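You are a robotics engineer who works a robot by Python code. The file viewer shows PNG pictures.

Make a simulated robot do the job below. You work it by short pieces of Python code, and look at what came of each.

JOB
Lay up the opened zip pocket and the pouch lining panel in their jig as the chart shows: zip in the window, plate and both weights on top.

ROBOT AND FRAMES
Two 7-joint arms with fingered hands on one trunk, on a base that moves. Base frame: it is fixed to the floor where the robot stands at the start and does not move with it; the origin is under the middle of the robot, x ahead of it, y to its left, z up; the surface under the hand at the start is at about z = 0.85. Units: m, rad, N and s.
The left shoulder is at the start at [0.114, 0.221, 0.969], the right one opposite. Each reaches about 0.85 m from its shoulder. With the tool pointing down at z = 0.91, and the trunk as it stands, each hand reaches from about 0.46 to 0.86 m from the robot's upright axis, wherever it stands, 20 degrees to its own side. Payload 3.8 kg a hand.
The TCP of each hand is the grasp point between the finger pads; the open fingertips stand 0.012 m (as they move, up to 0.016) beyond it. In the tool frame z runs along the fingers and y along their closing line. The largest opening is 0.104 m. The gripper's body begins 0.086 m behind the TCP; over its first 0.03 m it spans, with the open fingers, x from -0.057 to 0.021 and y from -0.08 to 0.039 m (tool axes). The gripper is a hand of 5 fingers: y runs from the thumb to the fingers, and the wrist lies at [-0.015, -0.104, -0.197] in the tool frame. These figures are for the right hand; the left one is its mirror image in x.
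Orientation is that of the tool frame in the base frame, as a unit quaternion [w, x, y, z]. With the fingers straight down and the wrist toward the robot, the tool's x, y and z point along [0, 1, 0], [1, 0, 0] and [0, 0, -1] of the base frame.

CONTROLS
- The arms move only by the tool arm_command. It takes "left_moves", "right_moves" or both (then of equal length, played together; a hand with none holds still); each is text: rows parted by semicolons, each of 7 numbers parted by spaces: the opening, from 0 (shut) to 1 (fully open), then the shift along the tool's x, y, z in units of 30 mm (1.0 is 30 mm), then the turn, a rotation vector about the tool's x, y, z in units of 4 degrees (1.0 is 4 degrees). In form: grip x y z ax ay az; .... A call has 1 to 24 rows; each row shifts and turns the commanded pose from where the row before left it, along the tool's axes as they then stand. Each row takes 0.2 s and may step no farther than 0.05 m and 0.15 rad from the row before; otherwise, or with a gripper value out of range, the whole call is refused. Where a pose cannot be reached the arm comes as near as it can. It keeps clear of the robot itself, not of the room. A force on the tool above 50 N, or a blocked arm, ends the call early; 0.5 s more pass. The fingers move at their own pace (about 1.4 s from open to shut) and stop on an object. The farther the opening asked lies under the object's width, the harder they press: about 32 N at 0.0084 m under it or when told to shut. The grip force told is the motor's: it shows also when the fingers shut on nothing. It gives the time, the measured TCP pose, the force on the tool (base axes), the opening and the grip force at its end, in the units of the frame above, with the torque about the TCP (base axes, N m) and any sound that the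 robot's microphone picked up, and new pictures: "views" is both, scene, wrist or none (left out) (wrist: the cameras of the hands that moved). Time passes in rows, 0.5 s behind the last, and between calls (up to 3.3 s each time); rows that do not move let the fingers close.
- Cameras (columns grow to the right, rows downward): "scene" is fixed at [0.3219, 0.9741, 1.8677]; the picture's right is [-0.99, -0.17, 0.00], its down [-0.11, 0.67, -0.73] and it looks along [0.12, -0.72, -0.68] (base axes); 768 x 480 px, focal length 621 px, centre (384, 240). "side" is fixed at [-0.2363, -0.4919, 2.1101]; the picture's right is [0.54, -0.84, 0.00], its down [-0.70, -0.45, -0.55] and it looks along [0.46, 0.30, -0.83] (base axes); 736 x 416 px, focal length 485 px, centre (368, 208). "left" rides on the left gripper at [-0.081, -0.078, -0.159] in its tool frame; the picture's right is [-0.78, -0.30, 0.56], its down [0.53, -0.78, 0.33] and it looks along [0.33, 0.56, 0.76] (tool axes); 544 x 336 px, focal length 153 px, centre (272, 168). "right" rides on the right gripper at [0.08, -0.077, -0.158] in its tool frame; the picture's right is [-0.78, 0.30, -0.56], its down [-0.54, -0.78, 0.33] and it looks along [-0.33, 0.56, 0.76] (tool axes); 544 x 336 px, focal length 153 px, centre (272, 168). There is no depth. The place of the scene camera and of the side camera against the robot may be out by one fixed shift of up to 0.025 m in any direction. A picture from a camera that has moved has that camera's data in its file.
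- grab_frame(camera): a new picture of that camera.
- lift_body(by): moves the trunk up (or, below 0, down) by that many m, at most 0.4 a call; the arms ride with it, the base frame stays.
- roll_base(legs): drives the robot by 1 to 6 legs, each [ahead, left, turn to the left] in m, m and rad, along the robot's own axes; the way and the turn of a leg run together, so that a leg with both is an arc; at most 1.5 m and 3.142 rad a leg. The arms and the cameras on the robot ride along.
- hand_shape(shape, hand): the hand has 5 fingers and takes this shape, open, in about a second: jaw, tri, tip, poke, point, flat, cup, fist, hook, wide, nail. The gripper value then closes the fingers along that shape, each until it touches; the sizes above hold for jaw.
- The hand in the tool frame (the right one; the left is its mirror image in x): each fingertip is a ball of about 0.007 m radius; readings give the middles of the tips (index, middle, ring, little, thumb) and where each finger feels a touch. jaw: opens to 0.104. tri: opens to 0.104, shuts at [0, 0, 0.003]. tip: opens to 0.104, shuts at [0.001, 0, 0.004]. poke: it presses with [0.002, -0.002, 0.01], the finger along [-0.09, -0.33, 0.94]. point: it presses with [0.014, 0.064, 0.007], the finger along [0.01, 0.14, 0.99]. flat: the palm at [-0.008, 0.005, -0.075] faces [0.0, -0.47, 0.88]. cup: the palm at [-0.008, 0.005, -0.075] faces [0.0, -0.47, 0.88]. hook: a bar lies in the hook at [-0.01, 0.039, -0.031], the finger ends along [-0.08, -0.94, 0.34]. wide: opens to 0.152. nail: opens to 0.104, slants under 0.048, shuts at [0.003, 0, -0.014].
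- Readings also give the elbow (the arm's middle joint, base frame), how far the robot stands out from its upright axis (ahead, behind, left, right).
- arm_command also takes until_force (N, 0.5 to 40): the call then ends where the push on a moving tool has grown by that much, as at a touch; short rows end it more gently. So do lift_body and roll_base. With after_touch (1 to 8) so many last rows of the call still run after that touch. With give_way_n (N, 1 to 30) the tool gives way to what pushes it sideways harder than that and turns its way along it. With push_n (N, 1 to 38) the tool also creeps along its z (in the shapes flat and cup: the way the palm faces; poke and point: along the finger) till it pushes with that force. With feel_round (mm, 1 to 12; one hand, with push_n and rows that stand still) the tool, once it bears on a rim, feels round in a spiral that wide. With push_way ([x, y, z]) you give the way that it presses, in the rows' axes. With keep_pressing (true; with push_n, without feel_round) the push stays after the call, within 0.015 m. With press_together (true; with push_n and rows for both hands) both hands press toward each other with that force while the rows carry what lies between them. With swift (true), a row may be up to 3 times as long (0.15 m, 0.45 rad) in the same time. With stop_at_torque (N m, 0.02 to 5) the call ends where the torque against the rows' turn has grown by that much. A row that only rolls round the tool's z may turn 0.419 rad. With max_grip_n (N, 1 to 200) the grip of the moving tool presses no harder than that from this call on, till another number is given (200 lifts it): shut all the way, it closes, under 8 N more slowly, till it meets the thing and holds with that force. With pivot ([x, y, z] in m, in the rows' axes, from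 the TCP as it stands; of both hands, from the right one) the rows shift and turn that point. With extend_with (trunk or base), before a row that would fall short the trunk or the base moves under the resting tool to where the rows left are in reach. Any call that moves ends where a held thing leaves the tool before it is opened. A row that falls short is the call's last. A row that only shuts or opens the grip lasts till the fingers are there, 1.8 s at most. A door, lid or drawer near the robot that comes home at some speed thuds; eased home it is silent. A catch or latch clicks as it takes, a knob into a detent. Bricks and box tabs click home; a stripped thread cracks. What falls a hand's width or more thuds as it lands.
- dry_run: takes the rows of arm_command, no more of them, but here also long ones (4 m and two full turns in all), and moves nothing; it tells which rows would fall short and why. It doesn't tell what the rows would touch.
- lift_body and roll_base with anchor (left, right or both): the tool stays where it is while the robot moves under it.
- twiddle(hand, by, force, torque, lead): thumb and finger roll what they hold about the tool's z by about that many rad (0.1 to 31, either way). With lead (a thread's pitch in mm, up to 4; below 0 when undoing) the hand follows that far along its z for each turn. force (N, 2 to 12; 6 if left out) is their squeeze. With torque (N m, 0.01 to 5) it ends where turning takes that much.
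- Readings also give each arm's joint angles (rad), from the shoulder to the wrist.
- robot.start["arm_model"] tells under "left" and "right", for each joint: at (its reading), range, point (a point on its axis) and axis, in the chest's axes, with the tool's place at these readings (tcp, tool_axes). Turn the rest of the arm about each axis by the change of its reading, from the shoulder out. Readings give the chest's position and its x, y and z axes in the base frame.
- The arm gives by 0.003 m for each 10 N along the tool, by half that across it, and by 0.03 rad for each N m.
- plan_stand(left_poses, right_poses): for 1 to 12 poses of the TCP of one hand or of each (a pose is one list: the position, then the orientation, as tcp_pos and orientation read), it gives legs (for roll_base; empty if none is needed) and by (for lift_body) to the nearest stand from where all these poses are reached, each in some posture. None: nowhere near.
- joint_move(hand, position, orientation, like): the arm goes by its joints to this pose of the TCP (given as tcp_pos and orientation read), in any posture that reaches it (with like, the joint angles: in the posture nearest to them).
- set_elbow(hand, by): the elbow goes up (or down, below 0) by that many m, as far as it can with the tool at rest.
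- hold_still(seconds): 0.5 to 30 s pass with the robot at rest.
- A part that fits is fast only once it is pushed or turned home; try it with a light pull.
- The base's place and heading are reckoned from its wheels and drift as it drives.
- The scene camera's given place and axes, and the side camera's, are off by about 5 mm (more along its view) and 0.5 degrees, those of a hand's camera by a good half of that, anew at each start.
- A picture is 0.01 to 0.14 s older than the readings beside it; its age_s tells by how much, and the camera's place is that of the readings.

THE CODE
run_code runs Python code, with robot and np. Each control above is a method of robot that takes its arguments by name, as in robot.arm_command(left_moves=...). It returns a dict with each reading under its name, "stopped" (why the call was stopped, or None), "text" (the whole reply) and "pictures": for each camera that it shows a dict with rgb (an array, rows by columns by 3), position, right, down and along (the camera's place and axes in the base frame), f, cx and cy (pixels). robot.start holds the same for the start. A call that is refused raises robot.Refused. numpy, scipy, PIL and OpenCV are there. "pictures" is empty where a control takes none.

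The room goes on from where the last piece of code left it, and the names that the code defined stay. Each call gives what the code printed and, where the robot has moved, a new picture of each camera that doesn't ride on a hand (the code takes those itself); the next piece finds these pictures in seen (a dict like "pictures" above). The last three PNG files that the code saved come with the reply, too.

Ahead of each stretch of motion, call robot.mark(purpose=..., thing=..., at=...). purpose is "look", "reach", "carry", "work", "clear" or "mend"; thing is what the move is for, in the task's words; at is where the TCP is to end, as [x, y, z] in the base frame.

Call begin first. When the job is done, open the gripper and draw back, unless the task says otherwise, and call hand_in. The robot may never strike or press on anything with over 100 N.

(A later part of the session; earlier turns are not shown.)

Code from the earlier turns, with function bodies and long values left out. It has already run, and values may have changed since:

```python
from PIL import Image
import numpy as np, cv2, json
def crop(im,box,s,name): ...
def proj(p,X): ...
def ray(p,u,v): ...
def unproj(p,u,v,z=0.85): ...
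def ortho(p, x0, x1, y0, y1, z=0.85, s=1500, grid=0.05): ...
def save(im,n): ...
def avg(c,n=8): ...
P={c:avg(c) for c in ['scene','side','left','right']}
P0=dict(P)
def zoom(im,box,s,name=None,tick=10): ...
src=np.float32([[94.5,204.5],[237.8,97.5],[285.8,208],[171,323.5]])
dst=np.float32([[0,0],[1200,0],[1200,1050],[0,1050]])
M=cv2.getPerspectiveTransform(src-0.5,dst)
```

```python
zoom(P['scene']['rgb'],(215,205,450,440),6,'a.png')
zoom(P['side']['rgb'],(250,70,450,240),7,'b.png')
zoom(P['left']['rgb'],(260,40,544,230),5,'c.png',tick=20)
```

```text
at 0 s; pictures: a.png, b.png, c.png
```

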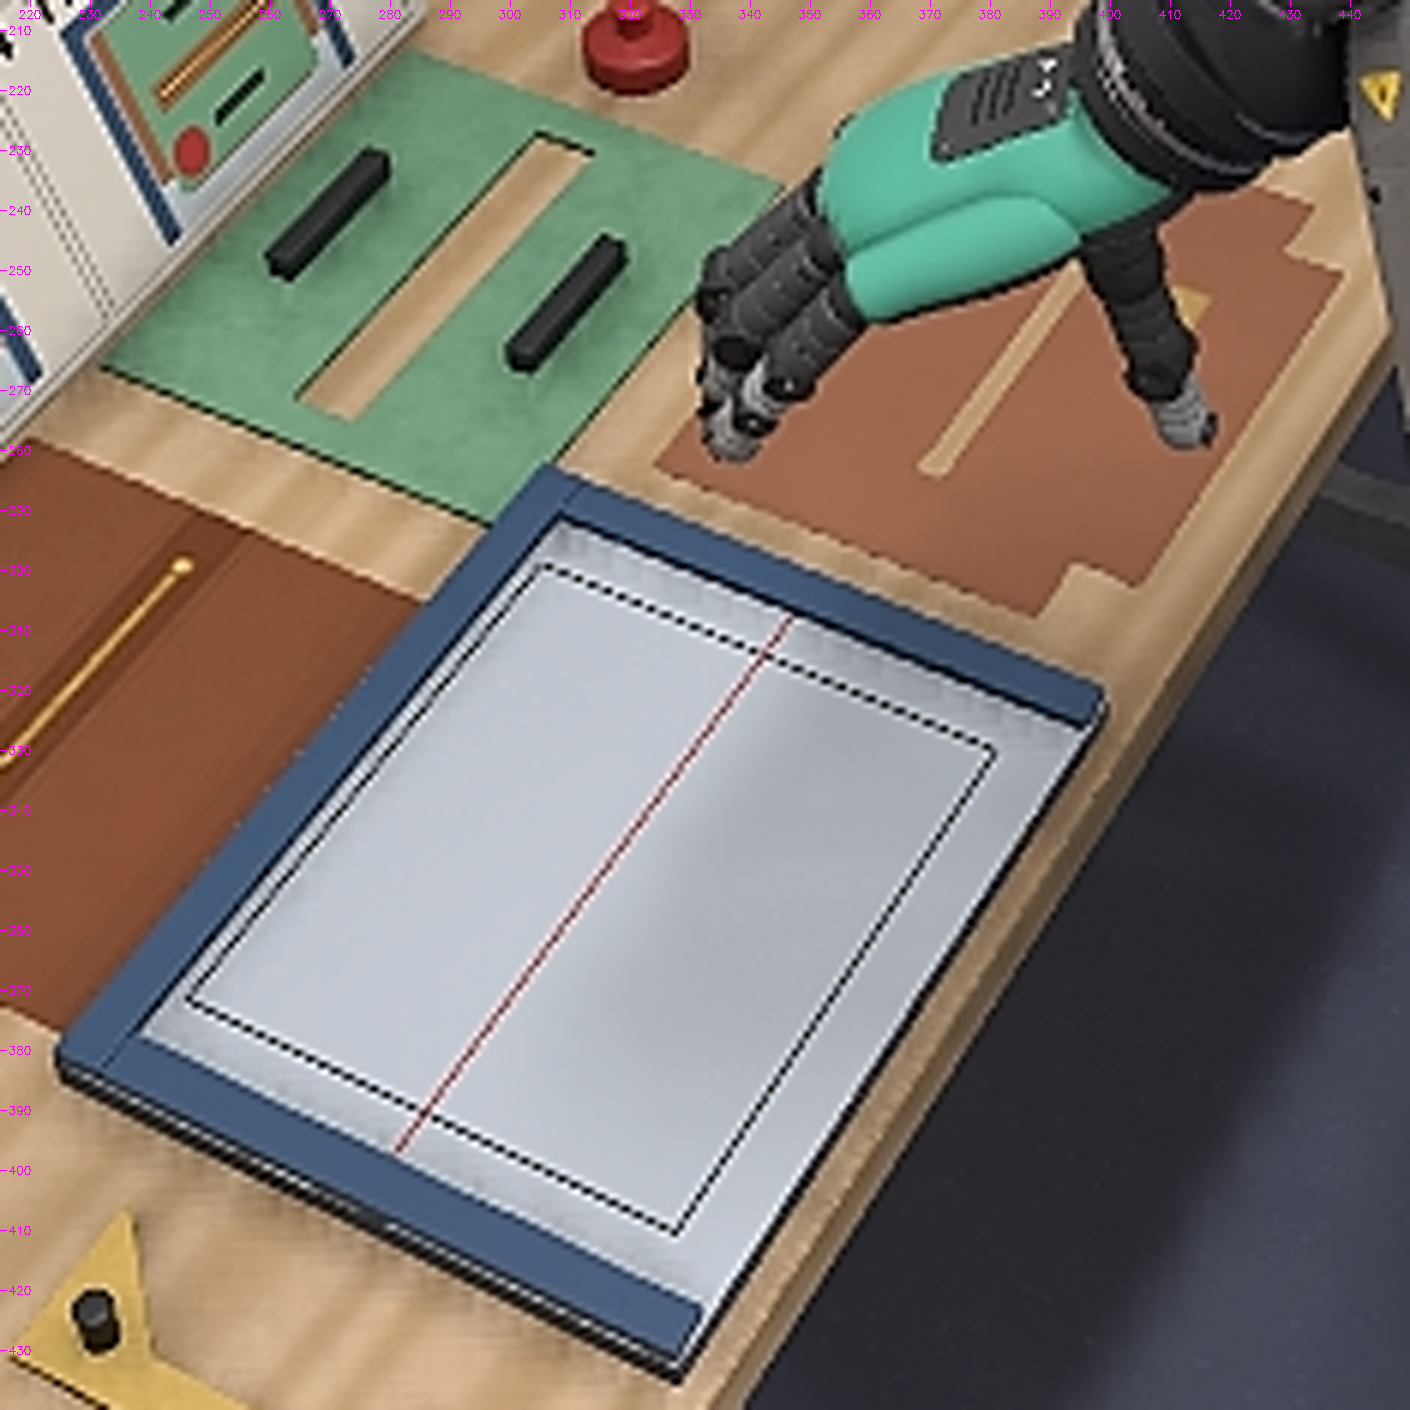

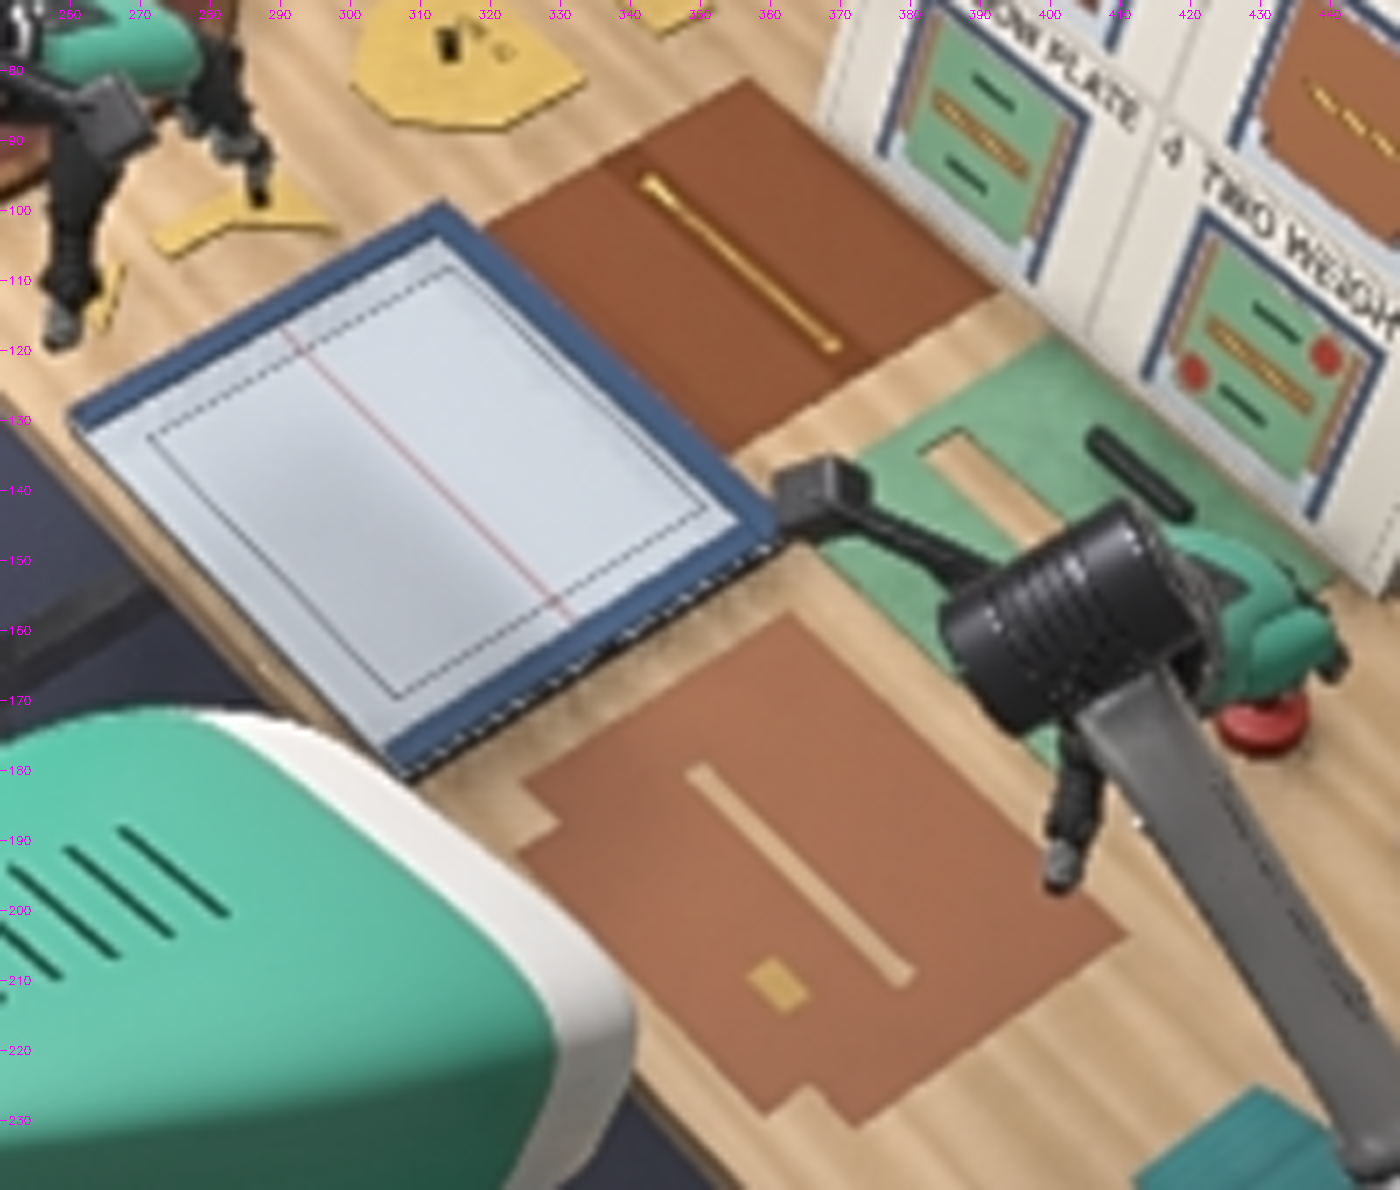

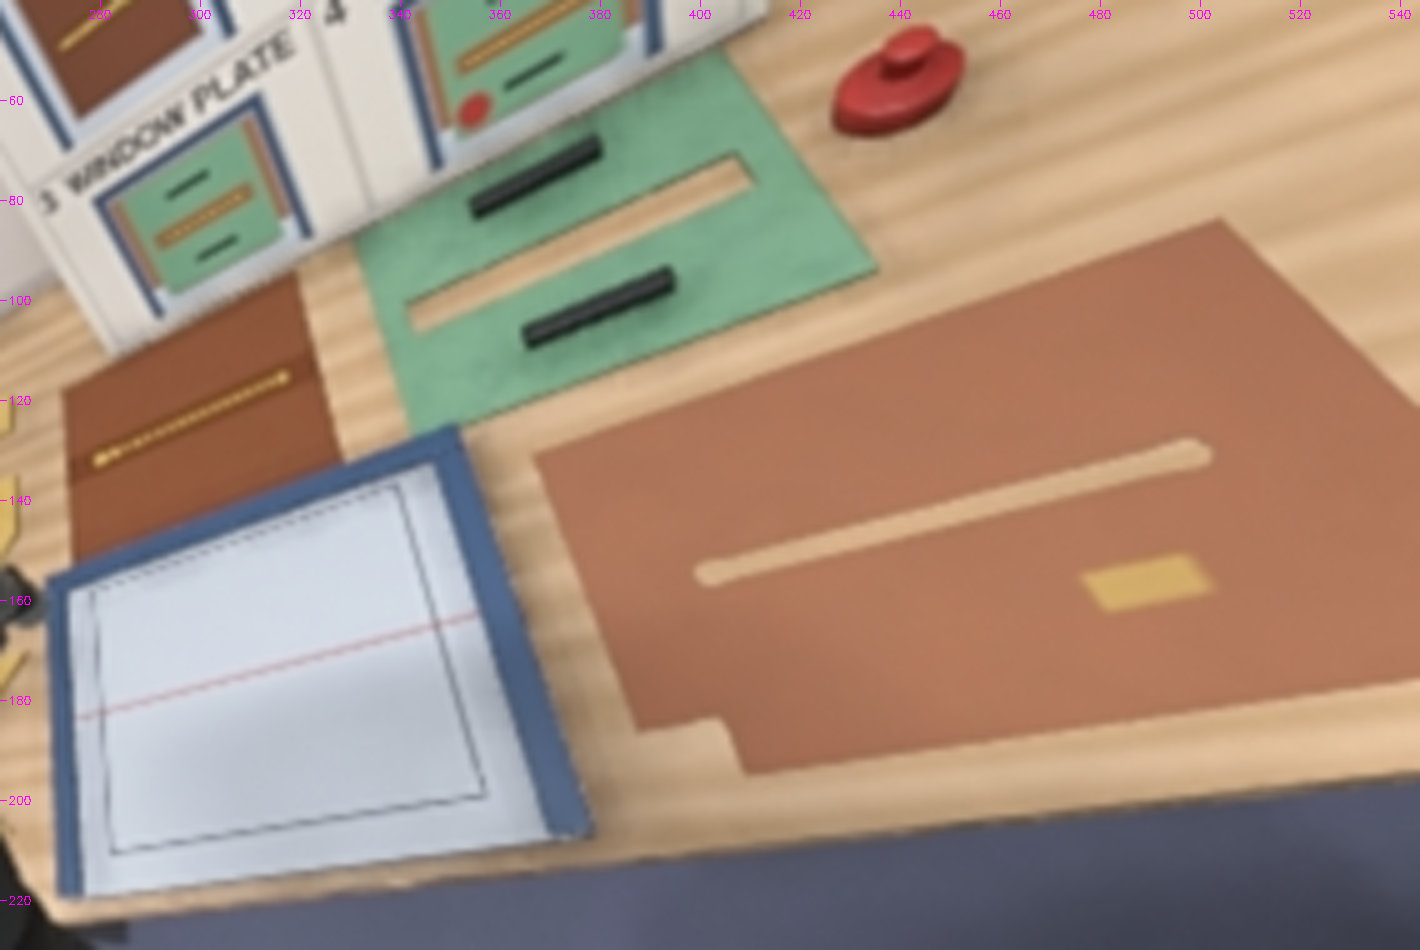

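```python
from scipy.optimize import least_squares
from scipy.spatial.transform import Rotation as Rot
def Z(x0,y0,s,d): return {k:(x0+v[0]/s,y0+v[1]/s) for k,v in d.items()}
obs={}
obs['scene']=Z(215,205,6,dict(pFL=(652,465),pNL1=(1037,618),pNL2=(1072,562),pNL3=(1139,589),pNR3=(1345,272),pNR2=(1283,249),pNR1=(1316,205),oFL=(187,998),oFR=(541,565),oNR=(996,750),oNL=(677,1233),oRL=(425,1113),oRR=(765,655),gFL=(101,366),gFR=(405,50),gNR=(787,186)))
obs['scene'].update(Z(150,265,9,dict(kFL=(47,707),kFR=(628,114),zR=(858,308))))
obs['side']=Z(250,70,7,dict(pFL=(790,610),pFR=(1130,935),pNR1=(855,1130),pNR2=(808,1084),pNR3=(764,1117),pNL3=(515,852),pNL2=(560,821),pNL1=(521,780),oFL=(451,267),oFR=(707,509),oNR=(398,698),oNL=(147,437),oRL=(303,350),oRR=(556,604),kFL=(746,76),kFR=(998,290),zR=(832,346),gFL=(1054,334)))
obs['left']=Z(260,40,5,dict(pFL=(532,456),pFR=(1222,216),pNL1=(637,733),pNL2=(722,717),pNL3=(745,776),oFL=(92,594),oFR=(398,485),oNR=(486,796),oNL=(112,853),oRL=(102,712),oRR=(437,625),kFL=(62,390),kFR=(296,270),zR=(283,377),gFL=(352,234),gFR=(720,48),gNR=(880,268)))
obs['right']=Z(0,0,5,dict(pFL=(782,555),pFR=(1096,892),pNR1=(829,1113),pNR2=(779,1066),pNR3=(715,1113),pNL3=(352,783),pNL2=(441,746),pNL1=(379,691),oFL=(346,63),oFR=(688,433),oNR=(136,552),oRL=(35,52),oRR=(470,488),kFL=(768,75),kFR=(990,342),zR=(840,329),gFL=(1034,391),gFR=(1229,624),gNR=(1035,745)))
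names=sorted({k for o in obs.values() for k in o})
cams=['scene','side','left','right']
def adj(p,d):
    q=dict(p); R=Rot.from_rotvec(d[3:6]).as_matrix()
    q['position']=p['position']+d[:3]
    for k in ['right','down','along']: q[k]=R@p[k]
    return q
grp={'p':0,'k':0,'o':1,'g':2,'z':3}
def unpack(x):
    D={c:x[6*i:6*i+6] for i,c in enumerate(cams)}; h=x[24:28]; sh=x[28:31]
    pts={n:np.array([x[31+2*i],x[32+2*i],h[grp[n[0]]]]) for i,n in enumerate(names)}
    return D,h,sh,pts
def res(x):
    D,h,sh,pts=unpack(x); r=[]
    for c in cams:
        q=adj(P0[c],D[c])
        for n,uv in obs[c].items(): r+=list((proj(q,pts[n])-uv)/0.3)
        if c in('scene','side'): r+=list(D[c][:3]/0.014)+list(D[c][3:]/0.008)
        else: r+=list(D[c][:3]/0.0025)+list(D[c][3:]/0.004)
    r+=list(sh)
    return np.array(r)
x0=np.zeros(31+2*len(names)); x0[24:28]=0.85
for i,n in enumerate(names):
    c='right' if n in obs['right'] else 'left'
    x0[31+2*i:33+2*i]=unproj(P0[c],*obs[c][n])[:2]
sol=least_squares(res,x0,loss='soft_l1'); D,h,sh,pts=unpack(sol.x)
np.set_printoptions(precision=4,suppress=True,linewidth=160)
print(h); print(D)
for n in names: print(n,pts[n],[np.round(proj(adj(P0[c],D[c]),pts[n])-obs[c][n],1) for c in cams if n in obs[c]])
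cov=np.linalg.inv(sol.jac.T@sol.jac); print(np.sqrt(np.diag(cov))[24:36])
for a,b in [('oFL','oFR'),('oNL','oNR'),('oRL','oRR'),('oFL','oNL'),('oFR','oNR'),('pFL','pFR'),('pNL3','pNR3'),('kFL','kFR'),('gFL','gFR'),('gFR','gNR')]:
    d=pts[a]-pts[b]; print(a,b,np.linalg.norm(d).round(4),np.degrees(np.arctan2(d[1],d[0])).round(2))
```

```text
[0.8433 0.8545 0.845  0.8434]
{'scene': array([ 0.0084,  0.0057, -0.0081,  0.0092, -0.0054,  0.0008]), 'side': array([-0.0005, -0.0022, -0.0036, -0.0035, -0.0006, -0.0031]), 'left': array([ 0.003 , -0.    , -0.0032,  0.0023, -0.0014, -0.0007]), 'right': array([-0.0041, -0.0001,  0.0058,  0.0004,  0.0001,  0.0056])}
gFL [0.8492 0.0572 0.845 ] [array([-0.4, -0.5]), array([-0.2,  0.3]), array([0.3, 0.7]), array([-0. , -0.1])]
gFR [ 0.7854 -0.1381  0.845 ] [array([0.2, 0.1]), array([-0.1, -0.1]), array([ 0.2, -0.1])]
gNR [ 0.6122 -0.0827  0.845 ] [array([-0.5, -0.1]), array([0.1, 0.2]), array([-0.1,  0.2])]
kFL [0.9269 0.2932 0.8433] [array([ 0. , -0.1]), array([ 0.2, -0.1]), array([-0.1, -0. ]), array([-0.1, -0. ])]
kFR [0.8625 0.0972 0.8433] [array([0.1, 0.2]), array([0. , 0.2]), array([-0.1, -0.1]), array([ 0.2, -0.1])]
oFL [0.717  0.3365 0.8545] [array([-0. ,  0.7]), array([-0.1, -0.2]), array([ 0.2, -0.2]), array([-0. ,  0.4])]
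oFR [0.6525 0.1369 0.8545] [array([0.2, 0. ]), array([-0.1, -0.2]), array([-0.1, -0. ]), array([0.1, 0.1])]
oNL [0.5419 0.3924 0.8545] [array([-0.1,  0. ]), array([0.2, 0.1]), array([-0. ,  0.2])]
oNR [0.4777 0.1934 0.8545] [array([0. , 0.2]), array([-0.2,  0. ]), array([-0.1, -0.1]), array([0.1, 0.2])]
oRL [0.6299 0.3636 0.8545] [array([-0.1, -0.1]), array([0.2, 0.1]), array([0.1, 0. ]), array([-0.1, -0.1])]
oRR [0.565  0.1636 0.8545] [array([ 0. , -0.4]), array([ 0.2, -0.2]), array([ 0.6, -0.2]), array([-1.1, -0.5])]
pFL [0.6284 0.0734 0.8433] [array([0. , 0.1]), array([-0.1, -0. ]), array([-0. , -0.4]), array([-0. ,  0.1])]
pFR [ 0.5539 -0.1564  0.8433] [array([-0. , -0.2]), array([0. , 0.1]), array([0.1, 0. ])]
pNL1 [0.4756 0.123  0.8433] [array([-0.1, -0. ]), array([-0.2,  0.2]), array([ 0.2, -0.1]), array([-0. , -0.2])]
pNL2 [0.4669 0.0944 0.8433] [array([ 0.1, -0.1]), array([-0.1,  0.1]), array([-0.7,  0. ]), array([0.1, 0.2])]
pNL3 [0.4414 0.1025 0.8433] [array([ 0.1, -0.4]), array([-0.3,  0. ]), array([0. , 0.1]), array([ 0.1, -0.3])]
pNR1 [ 0.4012 -0.1071  0.8433] [array([-0.1,  0. ]), array([0., 0.]), array([-0. ,  0.1])]
pNR2 [ 0.4105 -0.0789  0.8433] [array([0.1, 0.3]), array([0.5, 0. ]), array([-0. , -0.1])]
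pNR3 [ 0.3855 -0.0706  0.8433] [array([-0. ,  0.1]), array([0., 0.]), array([0., 0.])]
zR [0.7848 0.1488 0.8434] [array([ 0., -0.]), array([-0. , -0.2]), array([-0.1,  0. ]), array([0. , 0.1])]
[0.0061 0.006  0.0062 0.0061 1.     1.     1.     0.0059 0.0026 0.0055 0.0029 0.0046]
oFL oFR 0.2098 72.1
oNL oNR 0.2091 72.1
oRL oRR 0.2103 72.02
oFL oNL 0.1838 -17.72
oFR oNR 0.1838 -17.93
pFL pFR 0.2416 72.05
pNL3 pNR3 0.1818 72.11
kFL kFR 0.2064 71.82
gFL gFR 0.2055 71.9
gFR gNR 0.1819 -17.75
at 0 s; pictures: none, as the robot has not moved
```

```python
TH=np.radians(-17.9)
def Rz(a): return Rot.from_euler('z',a).as_matrix()
class TF: pass
tf=TF(); tf.th=TH; tf.o=np.zeros(3)
def T2B(p): return Rz(tf.th)@np.asarray(p,float)+tf.o
def B2T(p): return Rz(-tf.th)@(np.asarray(p,float)-tf.o)
for n in names: print(n,B2T(pts[n]))
CAL={c:adj(P0[c],D[c]) for c in cams}
print('w1',B2T(unproj(CAL['scene'],321,213,0.855)),'w2',B2T(unproj(CAL['side'],476.5,344,0.855)),B2T(unproj(CAL['scene'],500.5,144,0.855)))
R0=np.array([[0,1,0],[1,0,0],[0,0,-1.]]).T
def Rt(yaw=0,roll=0,pitch=0):
    # yaw about vertical (deg, relative to table), roll about the forward axis, pitch about lateral
    return Rz(tf.th+np.radians(yaw))@Rot.from_euler('x',roll,degrees=True).as_matrix()@Rot.from_euler('y',pitch,degrees=True).as_matrix()@R0
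def q2R(q): return Rot.from_quat([q[1],q[2],q[3],q[0]]).as_matrix()
def R2q(R): q=Rot.from_matrix(R).as_quat(); return [q[3],q[0],q[1],q[2]]
S=dict(robot.start)
def pose(h,s=None):
    s=s or S; return np.array(s[h+'_tcp_pos']),q2R(s[h+'_orientation'])
def rows(start,seq):
    p,R=start; out=[]
    for g,p2,R2 in seq:
        d=R.T@(np.asarray(p2)-p)/0.03; w=Rot.from_matrix(R.T@R2).as_rotvec()/np.radians(4)
        out.append(' '.join(f'{x:.4f}' for x in [g,*d,*w])); p,R=np.asarray(p2),R2
    return '; '.join(out)
def emu(stand,p,R):
    u,v,hd=stand; o=T2B([u,v,0]); A=Rz(tf.th+np.radians(hd))
    x,y,a=S['robot x, y, heading']
    return Rz(a)@A.T@(p-o)+np.array([x,y,0]),Rz(a)@A.T@R
def test(stand,L,Rr):
    kw={}
    for h,W in(('left',L),('right',Rr)):
        if W: kw[h+'_moves']=rows(pose(h),[(0.4,*emu(stand,T2B(w[:3]),Rt(*w[3:]))) for w in W])
    try: return robot.dry_run(**kw)['text']
    except robot.Refused as e: return 'REF '+str(e)
for stand in [(-0.06,0.30,0),(-0.10,0.30,0)]:
    for yw in [0,15,25]:
        L=[(0.65,0.535,0.93,-yw),(0.65,0.535,0.86,-yw),(0.6,0.53,0.92,-yw),(0.43,0.51,0.87,-yw)]
        Rr=[(0.65,0.385,0.93,yw),(0.65,0.385,0.86,yw),(0.6,0.38,0.92,yw),(0.43,0.36,0.87,yw)]
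        print(stand,yw,test(stand,L,Rr))
```

```text
gFL [0.7905 0.3154 0.845 ]
gFR [0.7898 0.11   0.845 ]
gNR [0.608  0.1095 0.845 ]
kFL [0.7919 0.5639 0.8433]
kFR [0.7908 0.3575 0.8433]
oFL [0.5789 0.5406 0.8545]
oFR [0.5789 0.3308 0.8545]
oNL [0.3951 0.54   0.8545]
oNR [0.3951 0.3309 0.8545]
oRL [0.4876 0.5396 0.8545]
oRR [0.4873 0.3293 0.8545]
pFL [0.5754 0.263  0.8433]
pFR [0.5752 0.0214 0.8433]
pNL1 [0.4148 0.2632 0.8433]
pNL2 [0.4153 0.2334 0.8433]
pNL3 [0.3885 0.2332 0.8433]
pNR1 [0.4147 0.0214 0.8433]
pNR2 [0.4149 0.0511 0.8433]
pNR3 [0.3885 0.0513 0.8433]
zR [0.701  0.3828 0.8434]
w1 [0.6985 0.0743 0.855 ] w2 [ 0.4021 -0.4185  0.855 ] [ 0.4051 -0.4106  0.855 ]
(-0.06, 0.3, 0) 0 every row is in reach
left fingertips at the last pose, as now bent (base frame): [[0.553, 0.201, 0.866], [0.554, 0.218, 0.865], [0.555, 0.235, 0.869], [0.552, 0.25, 0.888], [0.436, 0.207, 0.867]]
right fingertips at the last pose, as now bent (base frame): [[0.552, 0.064, 0.866], [0.553, 0.047, 0.865], [0.553, 0.03, 0.869], [0.551, 0.015, 0.889], [0.435, 0.058, 0.868]]
(-0.06, 0.3, 0) 15 every row is in reach
left fingertips at the last pose, as now bent (base frame): [[0.549, 0.187, 0.866], [0.555, 0.203, 0.865], [0.56, 0.219, 0.869], [0.561, 0.234, 0.888], [0.438, 0.223, 0.867]]
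right fingertips at the last pose, as now bent (base frame): [[0.548, 0.079, 0.866], [0.554, 0.063, 0.865], [0.558, 0.046, 0.869], [0.56, 0.031, 0.888], [0.437, 0.043, 0.868]]
(-0.06, 0.3, 0) 25 every row is in reach
left fingertips at the last pose, as now bent (base frame): [[0.545, 0.177, 0.866], [0.553, 0.192, 0.865], [0.561, 0.207, 0.869], [0.565, 0.222, 0.888], [0.441, 0.232, 0.867]]
right fingertips at the last pose, as now bent (base frame): [[0.544, 0.088, 0.866], [0.552, 0.073, 0.865], [0.559, 0.058, 0.869], [0.564, 0.043, 0.888], [0.44, 0.033, 0.868]]
(-0.1, 0.3, 0) 0 right hand would fall short: row 1 (row 1: joint 2 at its end (1 is at the shoulder); short by 0.008 m and 0.0 rad; another posture of the arm reaches the last pose; with extend_with the robot looks for a place from which the rows are in reach)
left fingertips at the last pose, as now bent (base frame): [[0.593, 0.201, 0.866], [0.594, 0.218, 0.865], [0.595, 0.235, 0.869], [0.592, 0.25, 0.888], [0.476, 0.207, 0.867]]
right fingertips at the last pose, as now bent (base frame): [[0.592, 0.064, 0.866], [0.593, 0.047, 0.865], [0.593, 0.03, 0.869], [0.591, 0.015, 0.888], [0.475, 0.058, 0.868]]
(-0.1, 0.3, 0) 15 every row is in reach
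left fingertips at the last pose, as now bent (base frame): [[0.589, 0.187, 0.866], [0.595, 0.203, 0.865], [0.6, 0.219, 0.869], [0.601, 0.234, 0.888], [0.478, 0.223, 0.867]]
right fingertips at the last pose, as now bent (base frame): [[0.588, 0.079, 0.866], [0.594, 0.063, 0.865], [0.598, 0.046, 0.869], [0.6, 0.031, 0.888], [0.477, 0.043, 0.868]]
(-0.1, 0.3, 0) 25 every row is in reach
left fingertips at the last pose, as now bent (base frame): [[0.585, 0.177, 0.866], [0.593, 0.192, 0.865], [0.601, 0.207, 0.869], [0.605, 0.222, 0.888], [0.481, 0.232, 0.867]]
right fingertips at the last pose, as now bent (base frame): [[0.584, 0.088, 0.866], [0.592, 0.073, 0.865], [0.599, 0.058, 0.869], [0.604, 0.043, 0.888], [0.48, 0.033, 0.868]]
at 0 s; pictures: scene, side
```

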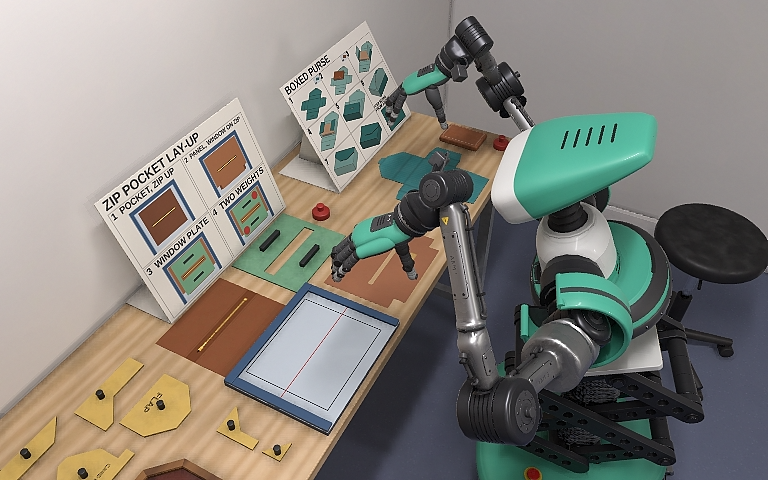

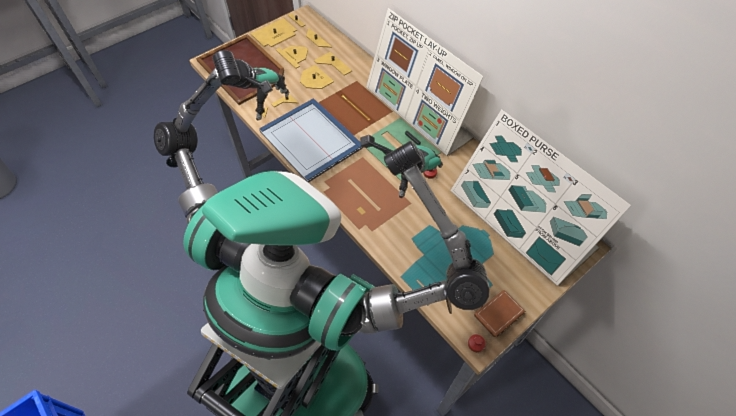

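```python
def short(t): return t.split('\n')[0][:260]
for stand in [(-0.04,0.30,0),(-0.07,0.30,0),(-0.04,0.35,0),(-0.07,0.25,0)]:
    yw=25
    print(stand)
    L=[(0.65,0.535,0.93,-yw),(0.65,0.535,0.86,-yw),(0.6,0.53,0.92,-yw),(0.43,0.51,0.87,-yw),(0.45,0.4,0.92,-yw),(0.43,0.21,0.86,-yw),(0.5,0.21,1.03,-yw),(0.62,0.51,1.03,-yw),(0.43,0.51,0.87,-yw)]
    Rr=[(0.65,0.385,0.93,yw),(0.65,0.385,0.86,yw),(0.6,0.38,0.92,yw),(0.43,0.36,0.87,yw),(0.45,0.25,0.92,yw),(0.43,0.07,0.86,yw),(0.5,0.07,1.03,yw),(0.62,0.37,1.03,yw),(0.43,0.37,0.87,yw)]
    print(' near',short(test(stand,L,Rr)))
    L=[(0.54,0.23,0.86,-yw),(0.45,0.23,1.03,-yw),(0.38,0.52,1.03,-yw),(0.54,0.52,0.87,-yw)]
    Rr=[(0.54,0.05,0.86,yw),(0.45,0.05,1.03,yw),(0.38,0.34,1.03,yw),(0.54,0.34,0.87,yw)]
    print(' far',short(test(stand,L,Rr)))
    print(' plate R',short(test(stand,None,[(0.7,0.21,0.92,0),(0.7,0.21,0.85,0),(0.487,0.435,0.92,0),(0.487,0.435,0.86,0)])))
    print(' plate L',short(test(stand,[(0.7,0.21,0.92,0),(0.7,0.21,0.85,0),(0.487,0.435,0.92,0),(0.487,0.435,0.86,0)],None)))
    print(' w',short(test(stand,None,[(0.7,0.07,0.88,0),(0.55,0.36,0.9,20),(0.45,0,0.95,0),(0.4,-0.415,0.88,-40),(0.45,0,0.95,0),(0.42,0.5,0.9,35)])))
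```

```text
(-0.04, 0.3, 0)
 near every row is in reach
 far every row is in reach
 plate R every row is in reach
 plate L every row is in reach
 w every row is in reach
(-0.07, 0.3, 0)
 near every row is in reach
 far every row is in reach
 plate R every row is in reach
 plate L left hand would fall short: row 1, 2 (row 1: the arm is stretched; short by 0.035 m and 0.0 rad; another posture of the arm reaches the last pose; with extend_with the robot looks for a place from which the rows are in reach)
 w every row is in reach
(-0.04, 0.35, 0)
 near every row is in reach
 far every row is in reach
 plate R every row is in reach
 plate L left hand would fall short: row 1, 2 (row 1: joint 2 at its end (1 is at the shoulder); short by 0.035 m and 0.0 rad; another posture of the arm reaches the last pose; with extend_with the robot looks for a place from which the rows are in reach)
 w right hand would fall short: row 4 (row 4: joint 7 at its end (1 is at the shoulder); short by 0.008 m and 0.017 rad; another posture of the arm reaches the last pose; with extend_with the robot looks for a place from which the rows are in reach)
(-0.07, 0.25, 0)
 near every row is in reach
 far every row is in reach
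 plate R every row is in reach
 plate L left hand would fall short: row 1 (row 1: the arm is stretched; short by 0.005 m and 0.0 rad; another posture of the arm reaches the last pose; with extend_with the robot looks for a place from which the rows are in reach)
 w every row is in reach
at 0 s; pictures: scene, side
```

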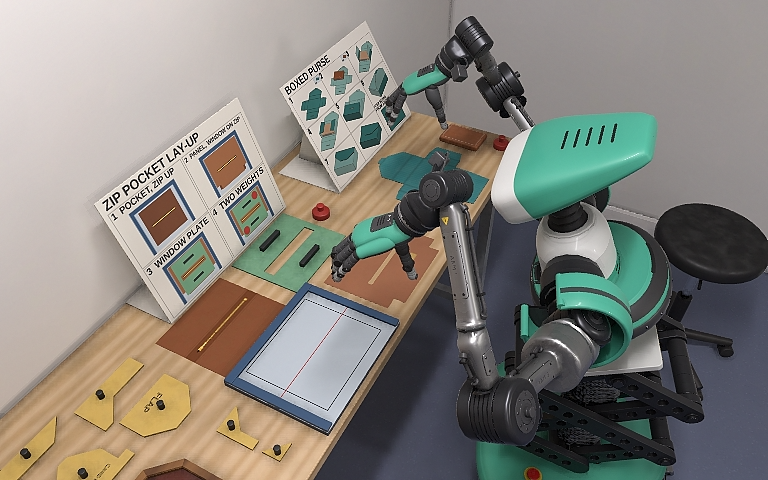

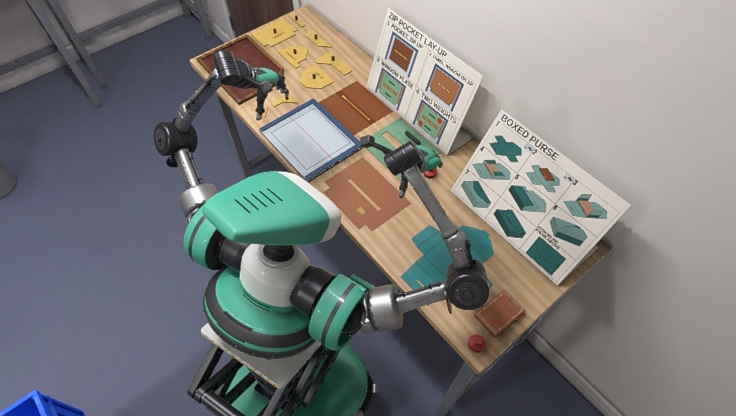

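```python
tgt=T2B([-0.05,0.30,0]); x,y,a=S['robot x, y, heading']; th=TH-a
V=np.array([[np.sin(th)/th,-(1-np.cos(th))/th],[(1-np.cos(th))/th,np.sin(th)/th]])
al=np.linalg.solve(V,Rz(-a)[:2,:2]@(tgt[:2]-[x,y])); print(al,th,tgt)
pl=Rz(th)@(np.array(S['left_tcp_pos'])-[x,y,0])+tgt
robot.mark(purpose='reach',thing='zip pocket',at=[float(v) for v in pl])
S=robot.roll_base(legs=[[float(al[0]),float(al[1]),float(th)]])
print(S['text'])
P={c:avg(c,6) for c in cams}; P1=dict(P)
save(cv2.resize(np.vstack([P['left']['rgb'],P['right']['rgb']]),None,fx=2,fy=2,interpolation=cv2.INTER_CUBIC),'c.png')
```

```text
[-0.0082  0.3057] -0.311413936106985 [0.0446 0.3008 0.    ]
clock: 2.3
left_tcp_pos: [0.5665, 0.4113, 1.1186]
left_orientation: [-0.001, 0.81, 0.586, 0.0]
left_force: [0.2, -0.1, -0.4]
left_ft_torque: [0.03, 0.0, -0.01]
left_gripper_width: 0.1034
left_grasp_force: 0.1
left_shape: jaw
left_fingertips: [[-0.0057, 0.0582, 0.0024], [0.0107, 0.0598, 0.0043], [0.0276, 0.0605, 0.0004], [0.0429, 0.0571, -0.0194], [0.0004, -0.0583, 0.0009]]
left_joint angles: [2.424, 1.051, -0.991, 1.806, 1.588, -2.011, 0.735]
left_elbow: [0.4246, 0.6616, 1.0588]
right_tcp_pos: [0.4152, -0.0267, 1.1103]
right_orientation: [0.0, 0.81, 0.586, 0.0]
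right_force: [0.2, 0.5, 1.1]
right_ft_torque: [0.05, 0.0, -0.02]
right_gripper_width: 0.1034
right_grasp_force: 0.1
right_shape: jaw
right_fingertips: [[0.0055, 0.0577, 0.0034], [-0.0106, 0.0591, 0.0039], [-0.0282, 0.0595, -0.0009], [-0.044, 0.0576, -0.0178], [-0.0002, -0.0592, 0.002]]
right_joint angles: [2.452, 0.894, -1.028, 1.871, -1.527, 2.011, -2.178]
right_elbow: [0.1739, -0.2015, 1.0785]
trunk travel left (down, up): [-0.075, 0.381]
robot x, y, heading: [0.0386, 0.2989, -0.32]
stands out: [0.543, 0.34, 0.537, 0.511]
chest position: [0.1125, 0.2757, 0.9834]
chest axes: [[0.8833, -0.2894, -0.3689], [0.3117, 0.9502, 0.001], [0.3503, -0.1159, 0.9295]]
at 2 s; pictures: scene, side, c.png
```

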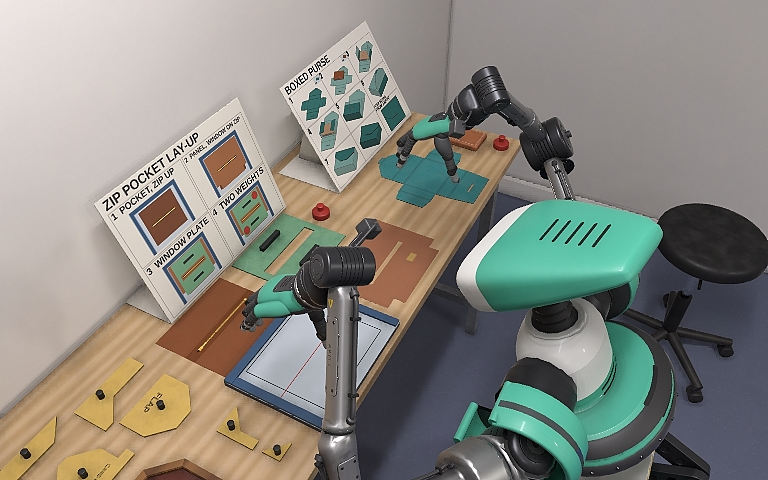

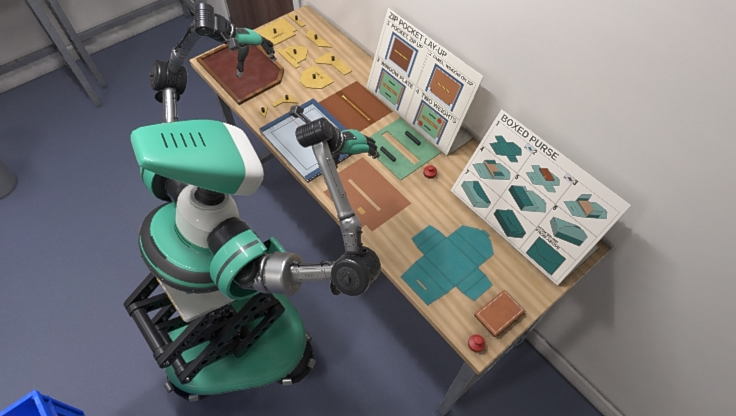

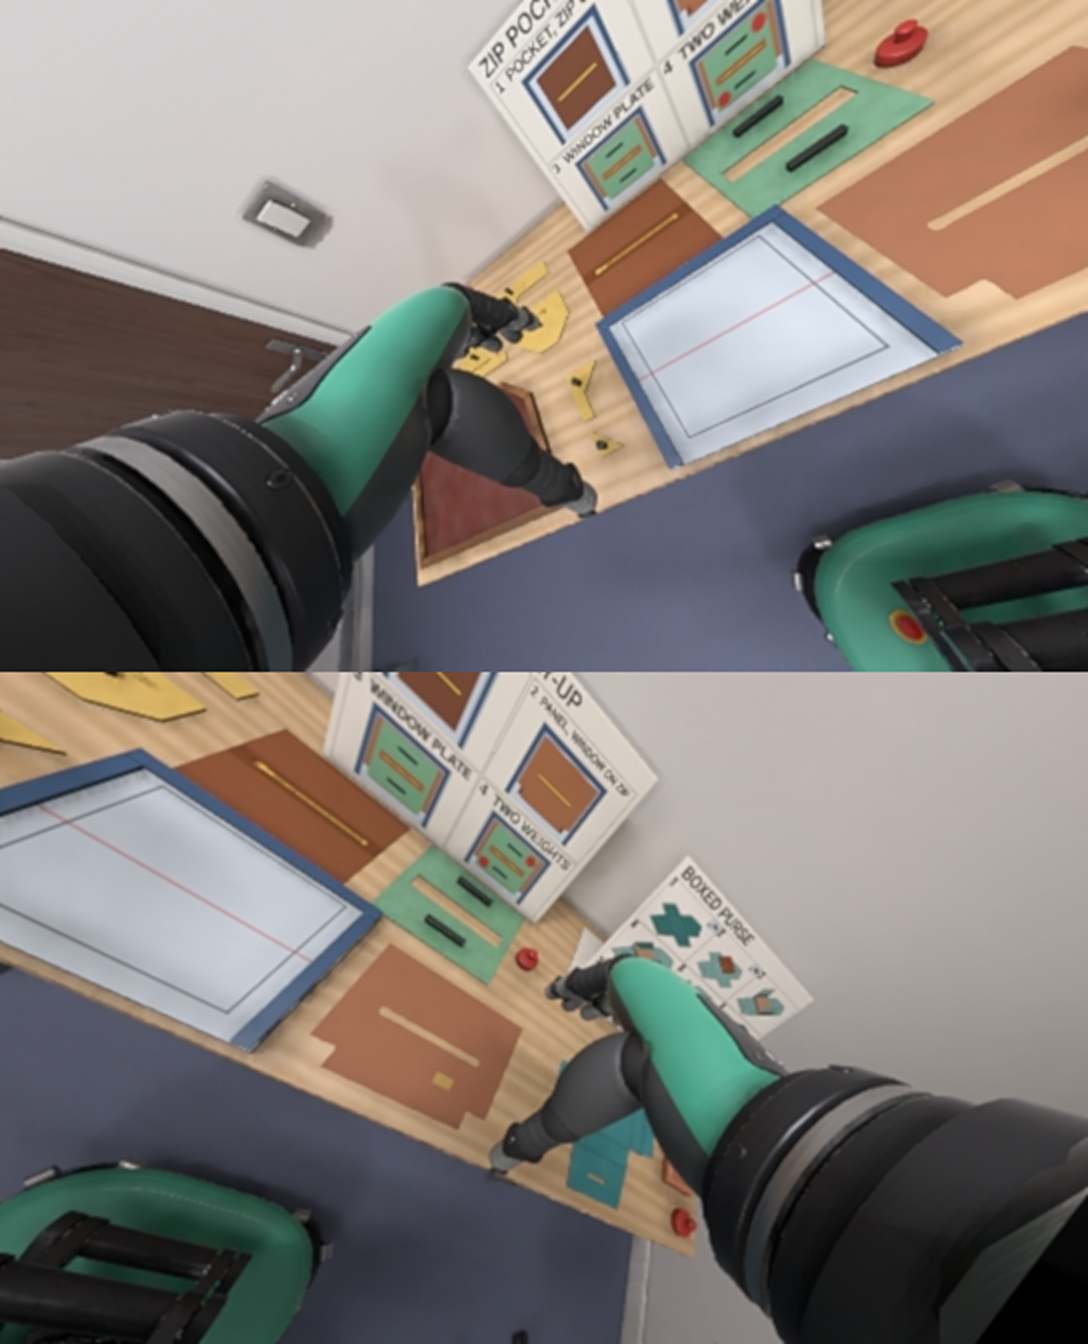

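```python
from scipy.ndimage import map_coordinates, gaussian_filter1d
# model parameters (table frame; frame of stand 1 readings)
M=dict(th=TH,zt=0.846,hj=0.011,hg=0.002,
 oF=0.5789,oN=0.3951,oL=0.5403,oR=0.3308,oM=0.4874,
 kF=0.7913,kL=0.5639,kR=0.3575,
 pF=0.5753,pN=0.3885,pL=0.263,pR=0.0214,pn=0.4149,pl=0.2333,pr=0.0512,wF=0.490,wN=0.479,
 gN=0.608,gL=0.3154,gR=0.1098,
 dx=0,dy=0,dth=0)
def segs(M,which='okpg'):
    zt=M['zt']; zj=zt+M['hj']; zg=zt+M['hg']; L=[]
    def U(n,u,v0,v1,z,k): L.append((n,np.array([u,v0,z]),np.array([u,v1,z]),k))
    def Vv(n,v,u0,u1,z,k): L.append((n,np.array([u0,v,z]),np.array([u1,v,z]),k))
    if 'o' in which:
        U('oF',M['oF'],.34,.53,zj,'dark');U('oN',M['oN'],.34,.53,zj,'dark');U('oM',M['oM'],.34,.53,zj,'red')
        Vv('oL',M['oL'],.402,.57,zj,'dark');Vv('oR',M['oR'],.402,.57,zj,'dark')
    if 'k' in which:
        U('kF',M['kF'],.525,.558,zt,'step');Vv('kL',M['kL'],.635,.785,zt,'step');Vv('kR',M['kR'],.635,.78,zt,'step')
    if 'p' in which:
        U('pF',M['pF'],.03,.255,zt,'step');U('pN',M['pN'],.058,.226,zt,'step');Vv('pL',M['pL'],.422,.568,zt,'step');Vv('pR',M['pR'],.422,.568,zt,'step')
    if 'g' in which:
        U('gN',M['gN'],.118,.27,zg,'green');Vv('gL',M['gL'],.63,.78,zg,'green');Vv('gR',M['gR'],.616,.78,zg,'green')
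    return L
def camadj(p,d):
    q=dict(p); Rc=np.stack([p['right'],p['down'],p['along']],1)
    Uu,_,Vt=np.linalg.svd(Rc); Rc=Uu@Vt
    R=Rc@Rot.from_rotvec(d[3:6]).as_matrix()
    q['position']=p['position']+Rc@d[:3]; q['right'],q['down'],q['along']=R.T
    return q
CD={}
for c in cams:
    Rc=np.stack([P0[c]['right'],P0[c]['down'],P0[c]['along']],1); CD[c]=np.r_[Rc.T@D[c][:3],Rc.T@D[c][3:]]
def world(M,X,st):
    Y=X@Rz(M['th']).T
    if st==0: Y=(Y-[0.6,0.25,0])@Rz(M['dth']).T+[0.6+M['dx'],0.25+M['dy'],0]
    return Y
def find(q,A,B,kind,n=14,w=3.0):
    im=q['rgb'].astype(float); H,W=im.shape[:2]; out=[]
    for t in (np.arange(n)+.5)/n:
        X=A+(B-A)*t
        if (X-q['position'])@q['along']<0.03: continue
        a=proj(q,X); b=proj(q,X+(B-A)*0.01); tg=(b-a)/np.linalg.norm(b-a); nr=np.array([-tg[1],tg[0]])
        if not(6<a[0]<W-6 and 6<a[1]<H-6): continue
        s=np.arange(-w-2,w+2.01,0.1); k=np.arange(-2,2.1,0.5)
        G=a+s[:,None,None]*nr+k[None,:,None]*tg-0.5
        pr=np.stack([map_coordinates(im[...,ch],[G[...,1],G[...,0]],order=1).mean(1) for ch in range(3)],1)
        if kind in('dark','red'):
            y=pr[:,1]; f=gaussian_filter1d(y,7,order=2)*100
            if np.median(pr[:,2])<130: continue
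            thr=3
        else:
            y=pr[:,1] if kind=='step' else pr[:,0]-pr[:,1]
            f=np.abs(gaussian_filter1d(y,6,order=1))*10; thr=8
            if pr.max(1).min()<70: continue
        m=np.abs(s)<=w; i=np.argmax(np.where(m,f,-1e9))
        if f[i]<thr or abs(s[i])>w-0.15: continue
        out.append(a+s[i]*nr)
    return out
views=[(c,P0[c],0,'okpg') for c in cams]+[(c,P1[c],1,'okpg') for c in('left','right')]
def measure(views,M,CD,w=3):
    E=[]
    for c,p,st,which in views:
        q=camadj(p,CD[c]); e={}
        for n,A,B,k in segs(M,which):
            f=find(q,world(M,A,st),world(M,B,st),k,w=w)
            if len(f)>=3: e[n]=np.array(f)
        E.append(e)
    return E
def lineres(q,A,B,uv):
    nrm=np.cross(A-q['position'],B-q['position'])
    l=np.array([nrm@q['right'],nrm@q['down'],nrm@q['along']*q['f']]); l/=np.hypot(l[0],l[1])
    return (uv[:,0]-q['cx'])*l[0]+(uv[:,1]-q['cy'])*l[1]+l[2]
def bundle(views,E,M,CD,zprior=(0.85,0.01),verbose=True):
    keys=[k for k in M if k not in('pn','pl','pr','wF','wN','hg')]
    def un(x):
        m=dict(M); m.update(zip(keys,x[:len(keys)])); r=x[len(keys):]
        cd={c:r[6*i:6*i+6] for i,c in enumerate(cams)}; r=r[24:]
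        return m,cd,r.reshape(-1,6)
    def f(x,det=False):
        m,cd,ve=un(x); r=[]; dd=[]
        for j,((c,p,st,which),e) in enumerate(zip(views,E)):
            q=camadj(p,cd[c]+ve[j]); d={}
            for n,A,B,k in segs(m,which):
                if n in e:
                    rr=lineres(q,world(m,A,st),world(m,B,st),e[n]); r+=list(rr/0.35); d[n]=(len(rr),round(float(np.median(rr)),2))
            dd.append(d); r+=list(ve[j][:3]/0.0006)+list(ve[j][3:]/0.0015)
        for c in cams:
            if c in('scene','side'): r+=list(cd[c][:3]/0.014)+list(cd[c][3:]/0.008)
            else: r+=list(cd[c][:3]/0.003)+list(cd[c][3:]/0.004)
        r+=[(m['zt']-zprior[0])/zprior[1],m['dx']/0.01,m['dy']/0.01,m['dth']/0.02]
        return dd if det else np.array(r)
    x0=np.r_[[M[k] for k in keys],np.concatenate([CD[c] for c in cams]),np.zeros(6*len(views))]
    s=least_squares(f,x0,loss='soft_l1',x_scale=0.001,max_nfev=30)
    m,cd,ve=un(s.x)
    if verbose:
        sd=np.sqrt(np.diag(np.linalg.pinv(s.jac.T@s.jac)))
        print({k:(round(float(m[k]),4),round(float(v),4)) for k,v in zip(keys,sd)}); print(cd)
        for v,d,e in zip(views,f(s.x,True),ve): print(v[0],v[2],d,e)
    return m,cd,ve
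for it,w in enumerate([5,3,2]):
    E=measure(views,M,CD,w); M,CD,VE=bundle(views,E,M,CD,verbose=it==2)
```

```text
{'th': (-0.3168, 0.0031), 'zt': (0.8453, 0.0054), 'hj': (0.0124, 0.0003), 'oF': (0.5874, 0.0042), 'oN': (0.3937, 0.0033), 'oL': (0.5387, 0.003), 'oR': (0.3304, 0.0026), 'oM': (0.4852, 0.0037), 'kF': (0.79, 0.0055), 'kL': (0.5629, 0.0031), 'kR': (0.3569, 0.0026), 'pF': (0.574, 0.0041), 'pN': (0.3869, 0.0033), 'pL': (0.2631, 0.0027), 'pR': (0.0216, 0.0038), 'gN': (0.6061, 0.0043), 'gL': (0.3163, 0.0026), 'gR': (0.1095, 0.0033), 'dx': (-0.0008, 0.0012), 'dy': (0.0021, 0.002), 'dth': (0.0035, 0.0016)}
{'scene': array([-0.0076,  0.0021,  0.0042, -0.0115, -0.0054,  0.0033]), 'side': array([ 0.006 ,  0.0021,  0.0043, -0.0018,  0.001 ,  0.0034]), 'left': array([ 0.0004, -0.0003,  0.0028,  0.0019, -0.0009,  0.0005]), 'right': array([ 0.0009,  0.0006, -0.0095,  0.0011,  0.001 , -0.0039])}
scene 0 {'oN': (14, -0.0), 'oM': (14, 0.02), 'oL': (14, -0.01), 'oR': (14, 0.07), 'kF': (14, 0.01), 'kL': (14, -0.04), 'kR': (14, 0.14), 'pF': (4, 0.1), 'pN': (14, -0.01), 'pL': (14, -0.07), 'pR': (3, -0.21), 'gN': (10, -0.1), 'gL': (8, -0.2), 'gR': (14, 0.07)} [-0.      0.      0.     -0.0002 -0.0002  0.0001]
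side 0 {'oN': (14, 0.01), 'oM': (14, 0.01), 'oL': (14, 0.03), 'oR': (14, 0.03), 'kF': (14, -0.0), 'kL': (14, 0.04), 'kR': (14, 0.03), 'pF': (12, 0.01), 'pN': (14, -0.05), 'pL': (14, -0.03), 'pR': (14, 0.05), 'gN': (9, 0.01), 'gL': (12, -0.06)} [ 0.      0.      0.     -0.0001  0.      0.0001]
left 0 {'oF': (9, 0.09), 'oN': (14, -0.04), 'oM': (14, -0.03), 'oL': (14, -0.08), 'oR': (14, -0.07), 'kF': (14, -0.01), 'kL': (14, 0.07), 'kR': (14, -0.12), 'pF': (14, 0.0), 'pN': (13, 0.08), 'pL': (14, 0.08), 'pR': (8, -0.03), 'gN': (14, 0.0), 'gL': (14, 0.11), 'gR': (14, -0.02)} [-0.0001  0.0001 -0.0001  0.0006 -0.0001 -0.0003]
right 0 {'oM': (14, 0.01), 'oL': (7, -0.09), 'oR': (14, 0.08), 'kF': (14, -0.03), 'kL': (14, 0.06), 'kR': (14, 0.04), 'pF': (14, 0.0), 'pN': (14, -0.04), 'pL': (14, -0.0), 'pR': (14, 0.03), 'gN': (14, 0.09), 'gL': (14, -0.06), 'gR': (14, -0.09)} [-0.      0.      0.0002  0.      0.     -0.    ]
left 1 {'oF': (14, -0.11), 'oN': (14, -0.05), 'oM': (14, -0.01), 'oL': (14, -0.01), 'oR': (14, -0.07), 'kF': (14, 0.05), 'kL': (14, 0.1), 'kR': (14, -0.05), 'pF': (14, 0.02), 'pN': (3, -0.03), 'pL': (14, -0.0), 'gN': (14, 0.02), 'gL': (14, 0.04), 'gR': (14, 0.03)} [ 0.0001 -0.0001  0.0002 -0.0003 -0.0001  0.0003]
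right 1 {'oN': (11, 0.0), 'oM': (14, -0.05), 'oL': (11, 0.03), 'oR': (14, -0.04), 'kF': (14, -0.01), 'kL': (14, -0.08), 'kR': (14, -0.01), 'pF': (14, -0.04), 'pN': (14, 0.01), 'pL': (14, 0.07), 'pR': (14, -0.05), 'gN': (14, 0.01), 'gL': (14, 0.06), 'gR': (14, -0.01)} [ 0.0001 -0.     -0.0003  0.0001  0.0001 -0.0004]
at 2 s; pictures: none, as the robot has not moved
```

```python
M['oF']=0.5767
for it,w in enumerate([1.5,1.2]):
    E=measure(views,M,CD,w); M,CD,VE=bundle(views,E,M,CD,verbose=False)
print({k:round(float(v),4) for k,v in M.items()})
tf.th=M['th']
robot.mark(purpose='reach',thing='zip pocket',at=[float(v) for v in T2B([0.65,0.545,0.86])])
try:
    S=robot.hand_shape(shape='tip',hand='both')
except robot.Refused as e:
    print('refused',e)
    S=robot.hand_shape(shape='tip',hand='left'); S=robot.hand_shape(shape='tip',hand='right')
print(S['text'])
```

```text
{'th': -0.317, 'zt': 0.8453, 'hj': 0.0123, 'hg': 0.002, 'oF': 0.5764, 'oN': 0.3935, 'oL': 0.5387, 'oR': 0.3304, 'oM': 0.485, 'kF': 0.7896, 'kL': 0.5629, 'kR': 0.357, 'pF': 0.5738, 'pN': 0.3867, 'pL': 0.2631, 'pR': 0.0216, 'pn': 0.4149, 'pl': 0.2333, 'pr': 0.0512, 'wF': 0.49, 'wN': 0.479, 'gN': 0.606, 'gL': 0.3164, 'gR': 0.1096, 'dx': -0.0009, 'dy': 0.0021, 'dth': 0.0036}
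refused no such shape or hand
clock: 4.5
left_tcp_pos: [0.5671, 0.4107, 1.1185]
left_orientation: [0.0, 0.81, 0.586, 0.001]
left_force: [-0.2, 0.1, -0.5]
left_ft_torque: [0.01, 0.0, -0.03]
left_gripper_width: 0.0979
left_grasp_force: 0.0
left_shape: tip
left_fingertips: [[0.0001, 0.0581, 0.0023], [0.0092, -0.0041, -0.047], [0.0252, -0.0073, -0.0554], [0.0366, -0.0089, -0.0607], [0.0, -0.0611, 0.0016]]
left_joint angles: [2.424, 1.051, -0.991, 1.806, 1.588, -2.011, 0.735]
left_elbow: [0.4246, 0.6616, 1.0588]
right_tcp_pos: [0.4155, -0.025, 1.1126]
right_orientation: [0.0, 0.81, 0.587, 0.0]
right_force: [0.3, -0.2, 1.0]
right_ft_torque: [-0.01, 0.02, -0.04]
right_gripper_width: 0.0976
right_grasp_force: 0.0
right_shape: tip
right_fingertips: [[-0.0001, 0.0579, 0.0017], [-0.0087, -0.0031, -0.0437], [-0.0251, -0.0084, -0.0507], [-0.0374, -0.009, -0.0544], [-0.0002, -0.0592, 0.002]]
right_joint angles: [2.452, 0.894, -1.028, 1.873, -1.527, 2.011, -2.178]
right_elbow: [0.175, -0.2008, 1.0794]
trunk travel left (down, up): [-0.075, 0.381]
robot x, y, heading: [0.0385, 0.2987, -0.318]
stands out: [0.534, 0.339, 0.538, 0.51]
chest position: [0.1129, 0.2763, 0.984]
chest axes: [[0.8833, -0.2892, -0.3689], [0.3111, 0.9504, 0.0], [0.3506, -0.1147, 0.9295]]
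at 5 s; pictures: scene, side
```

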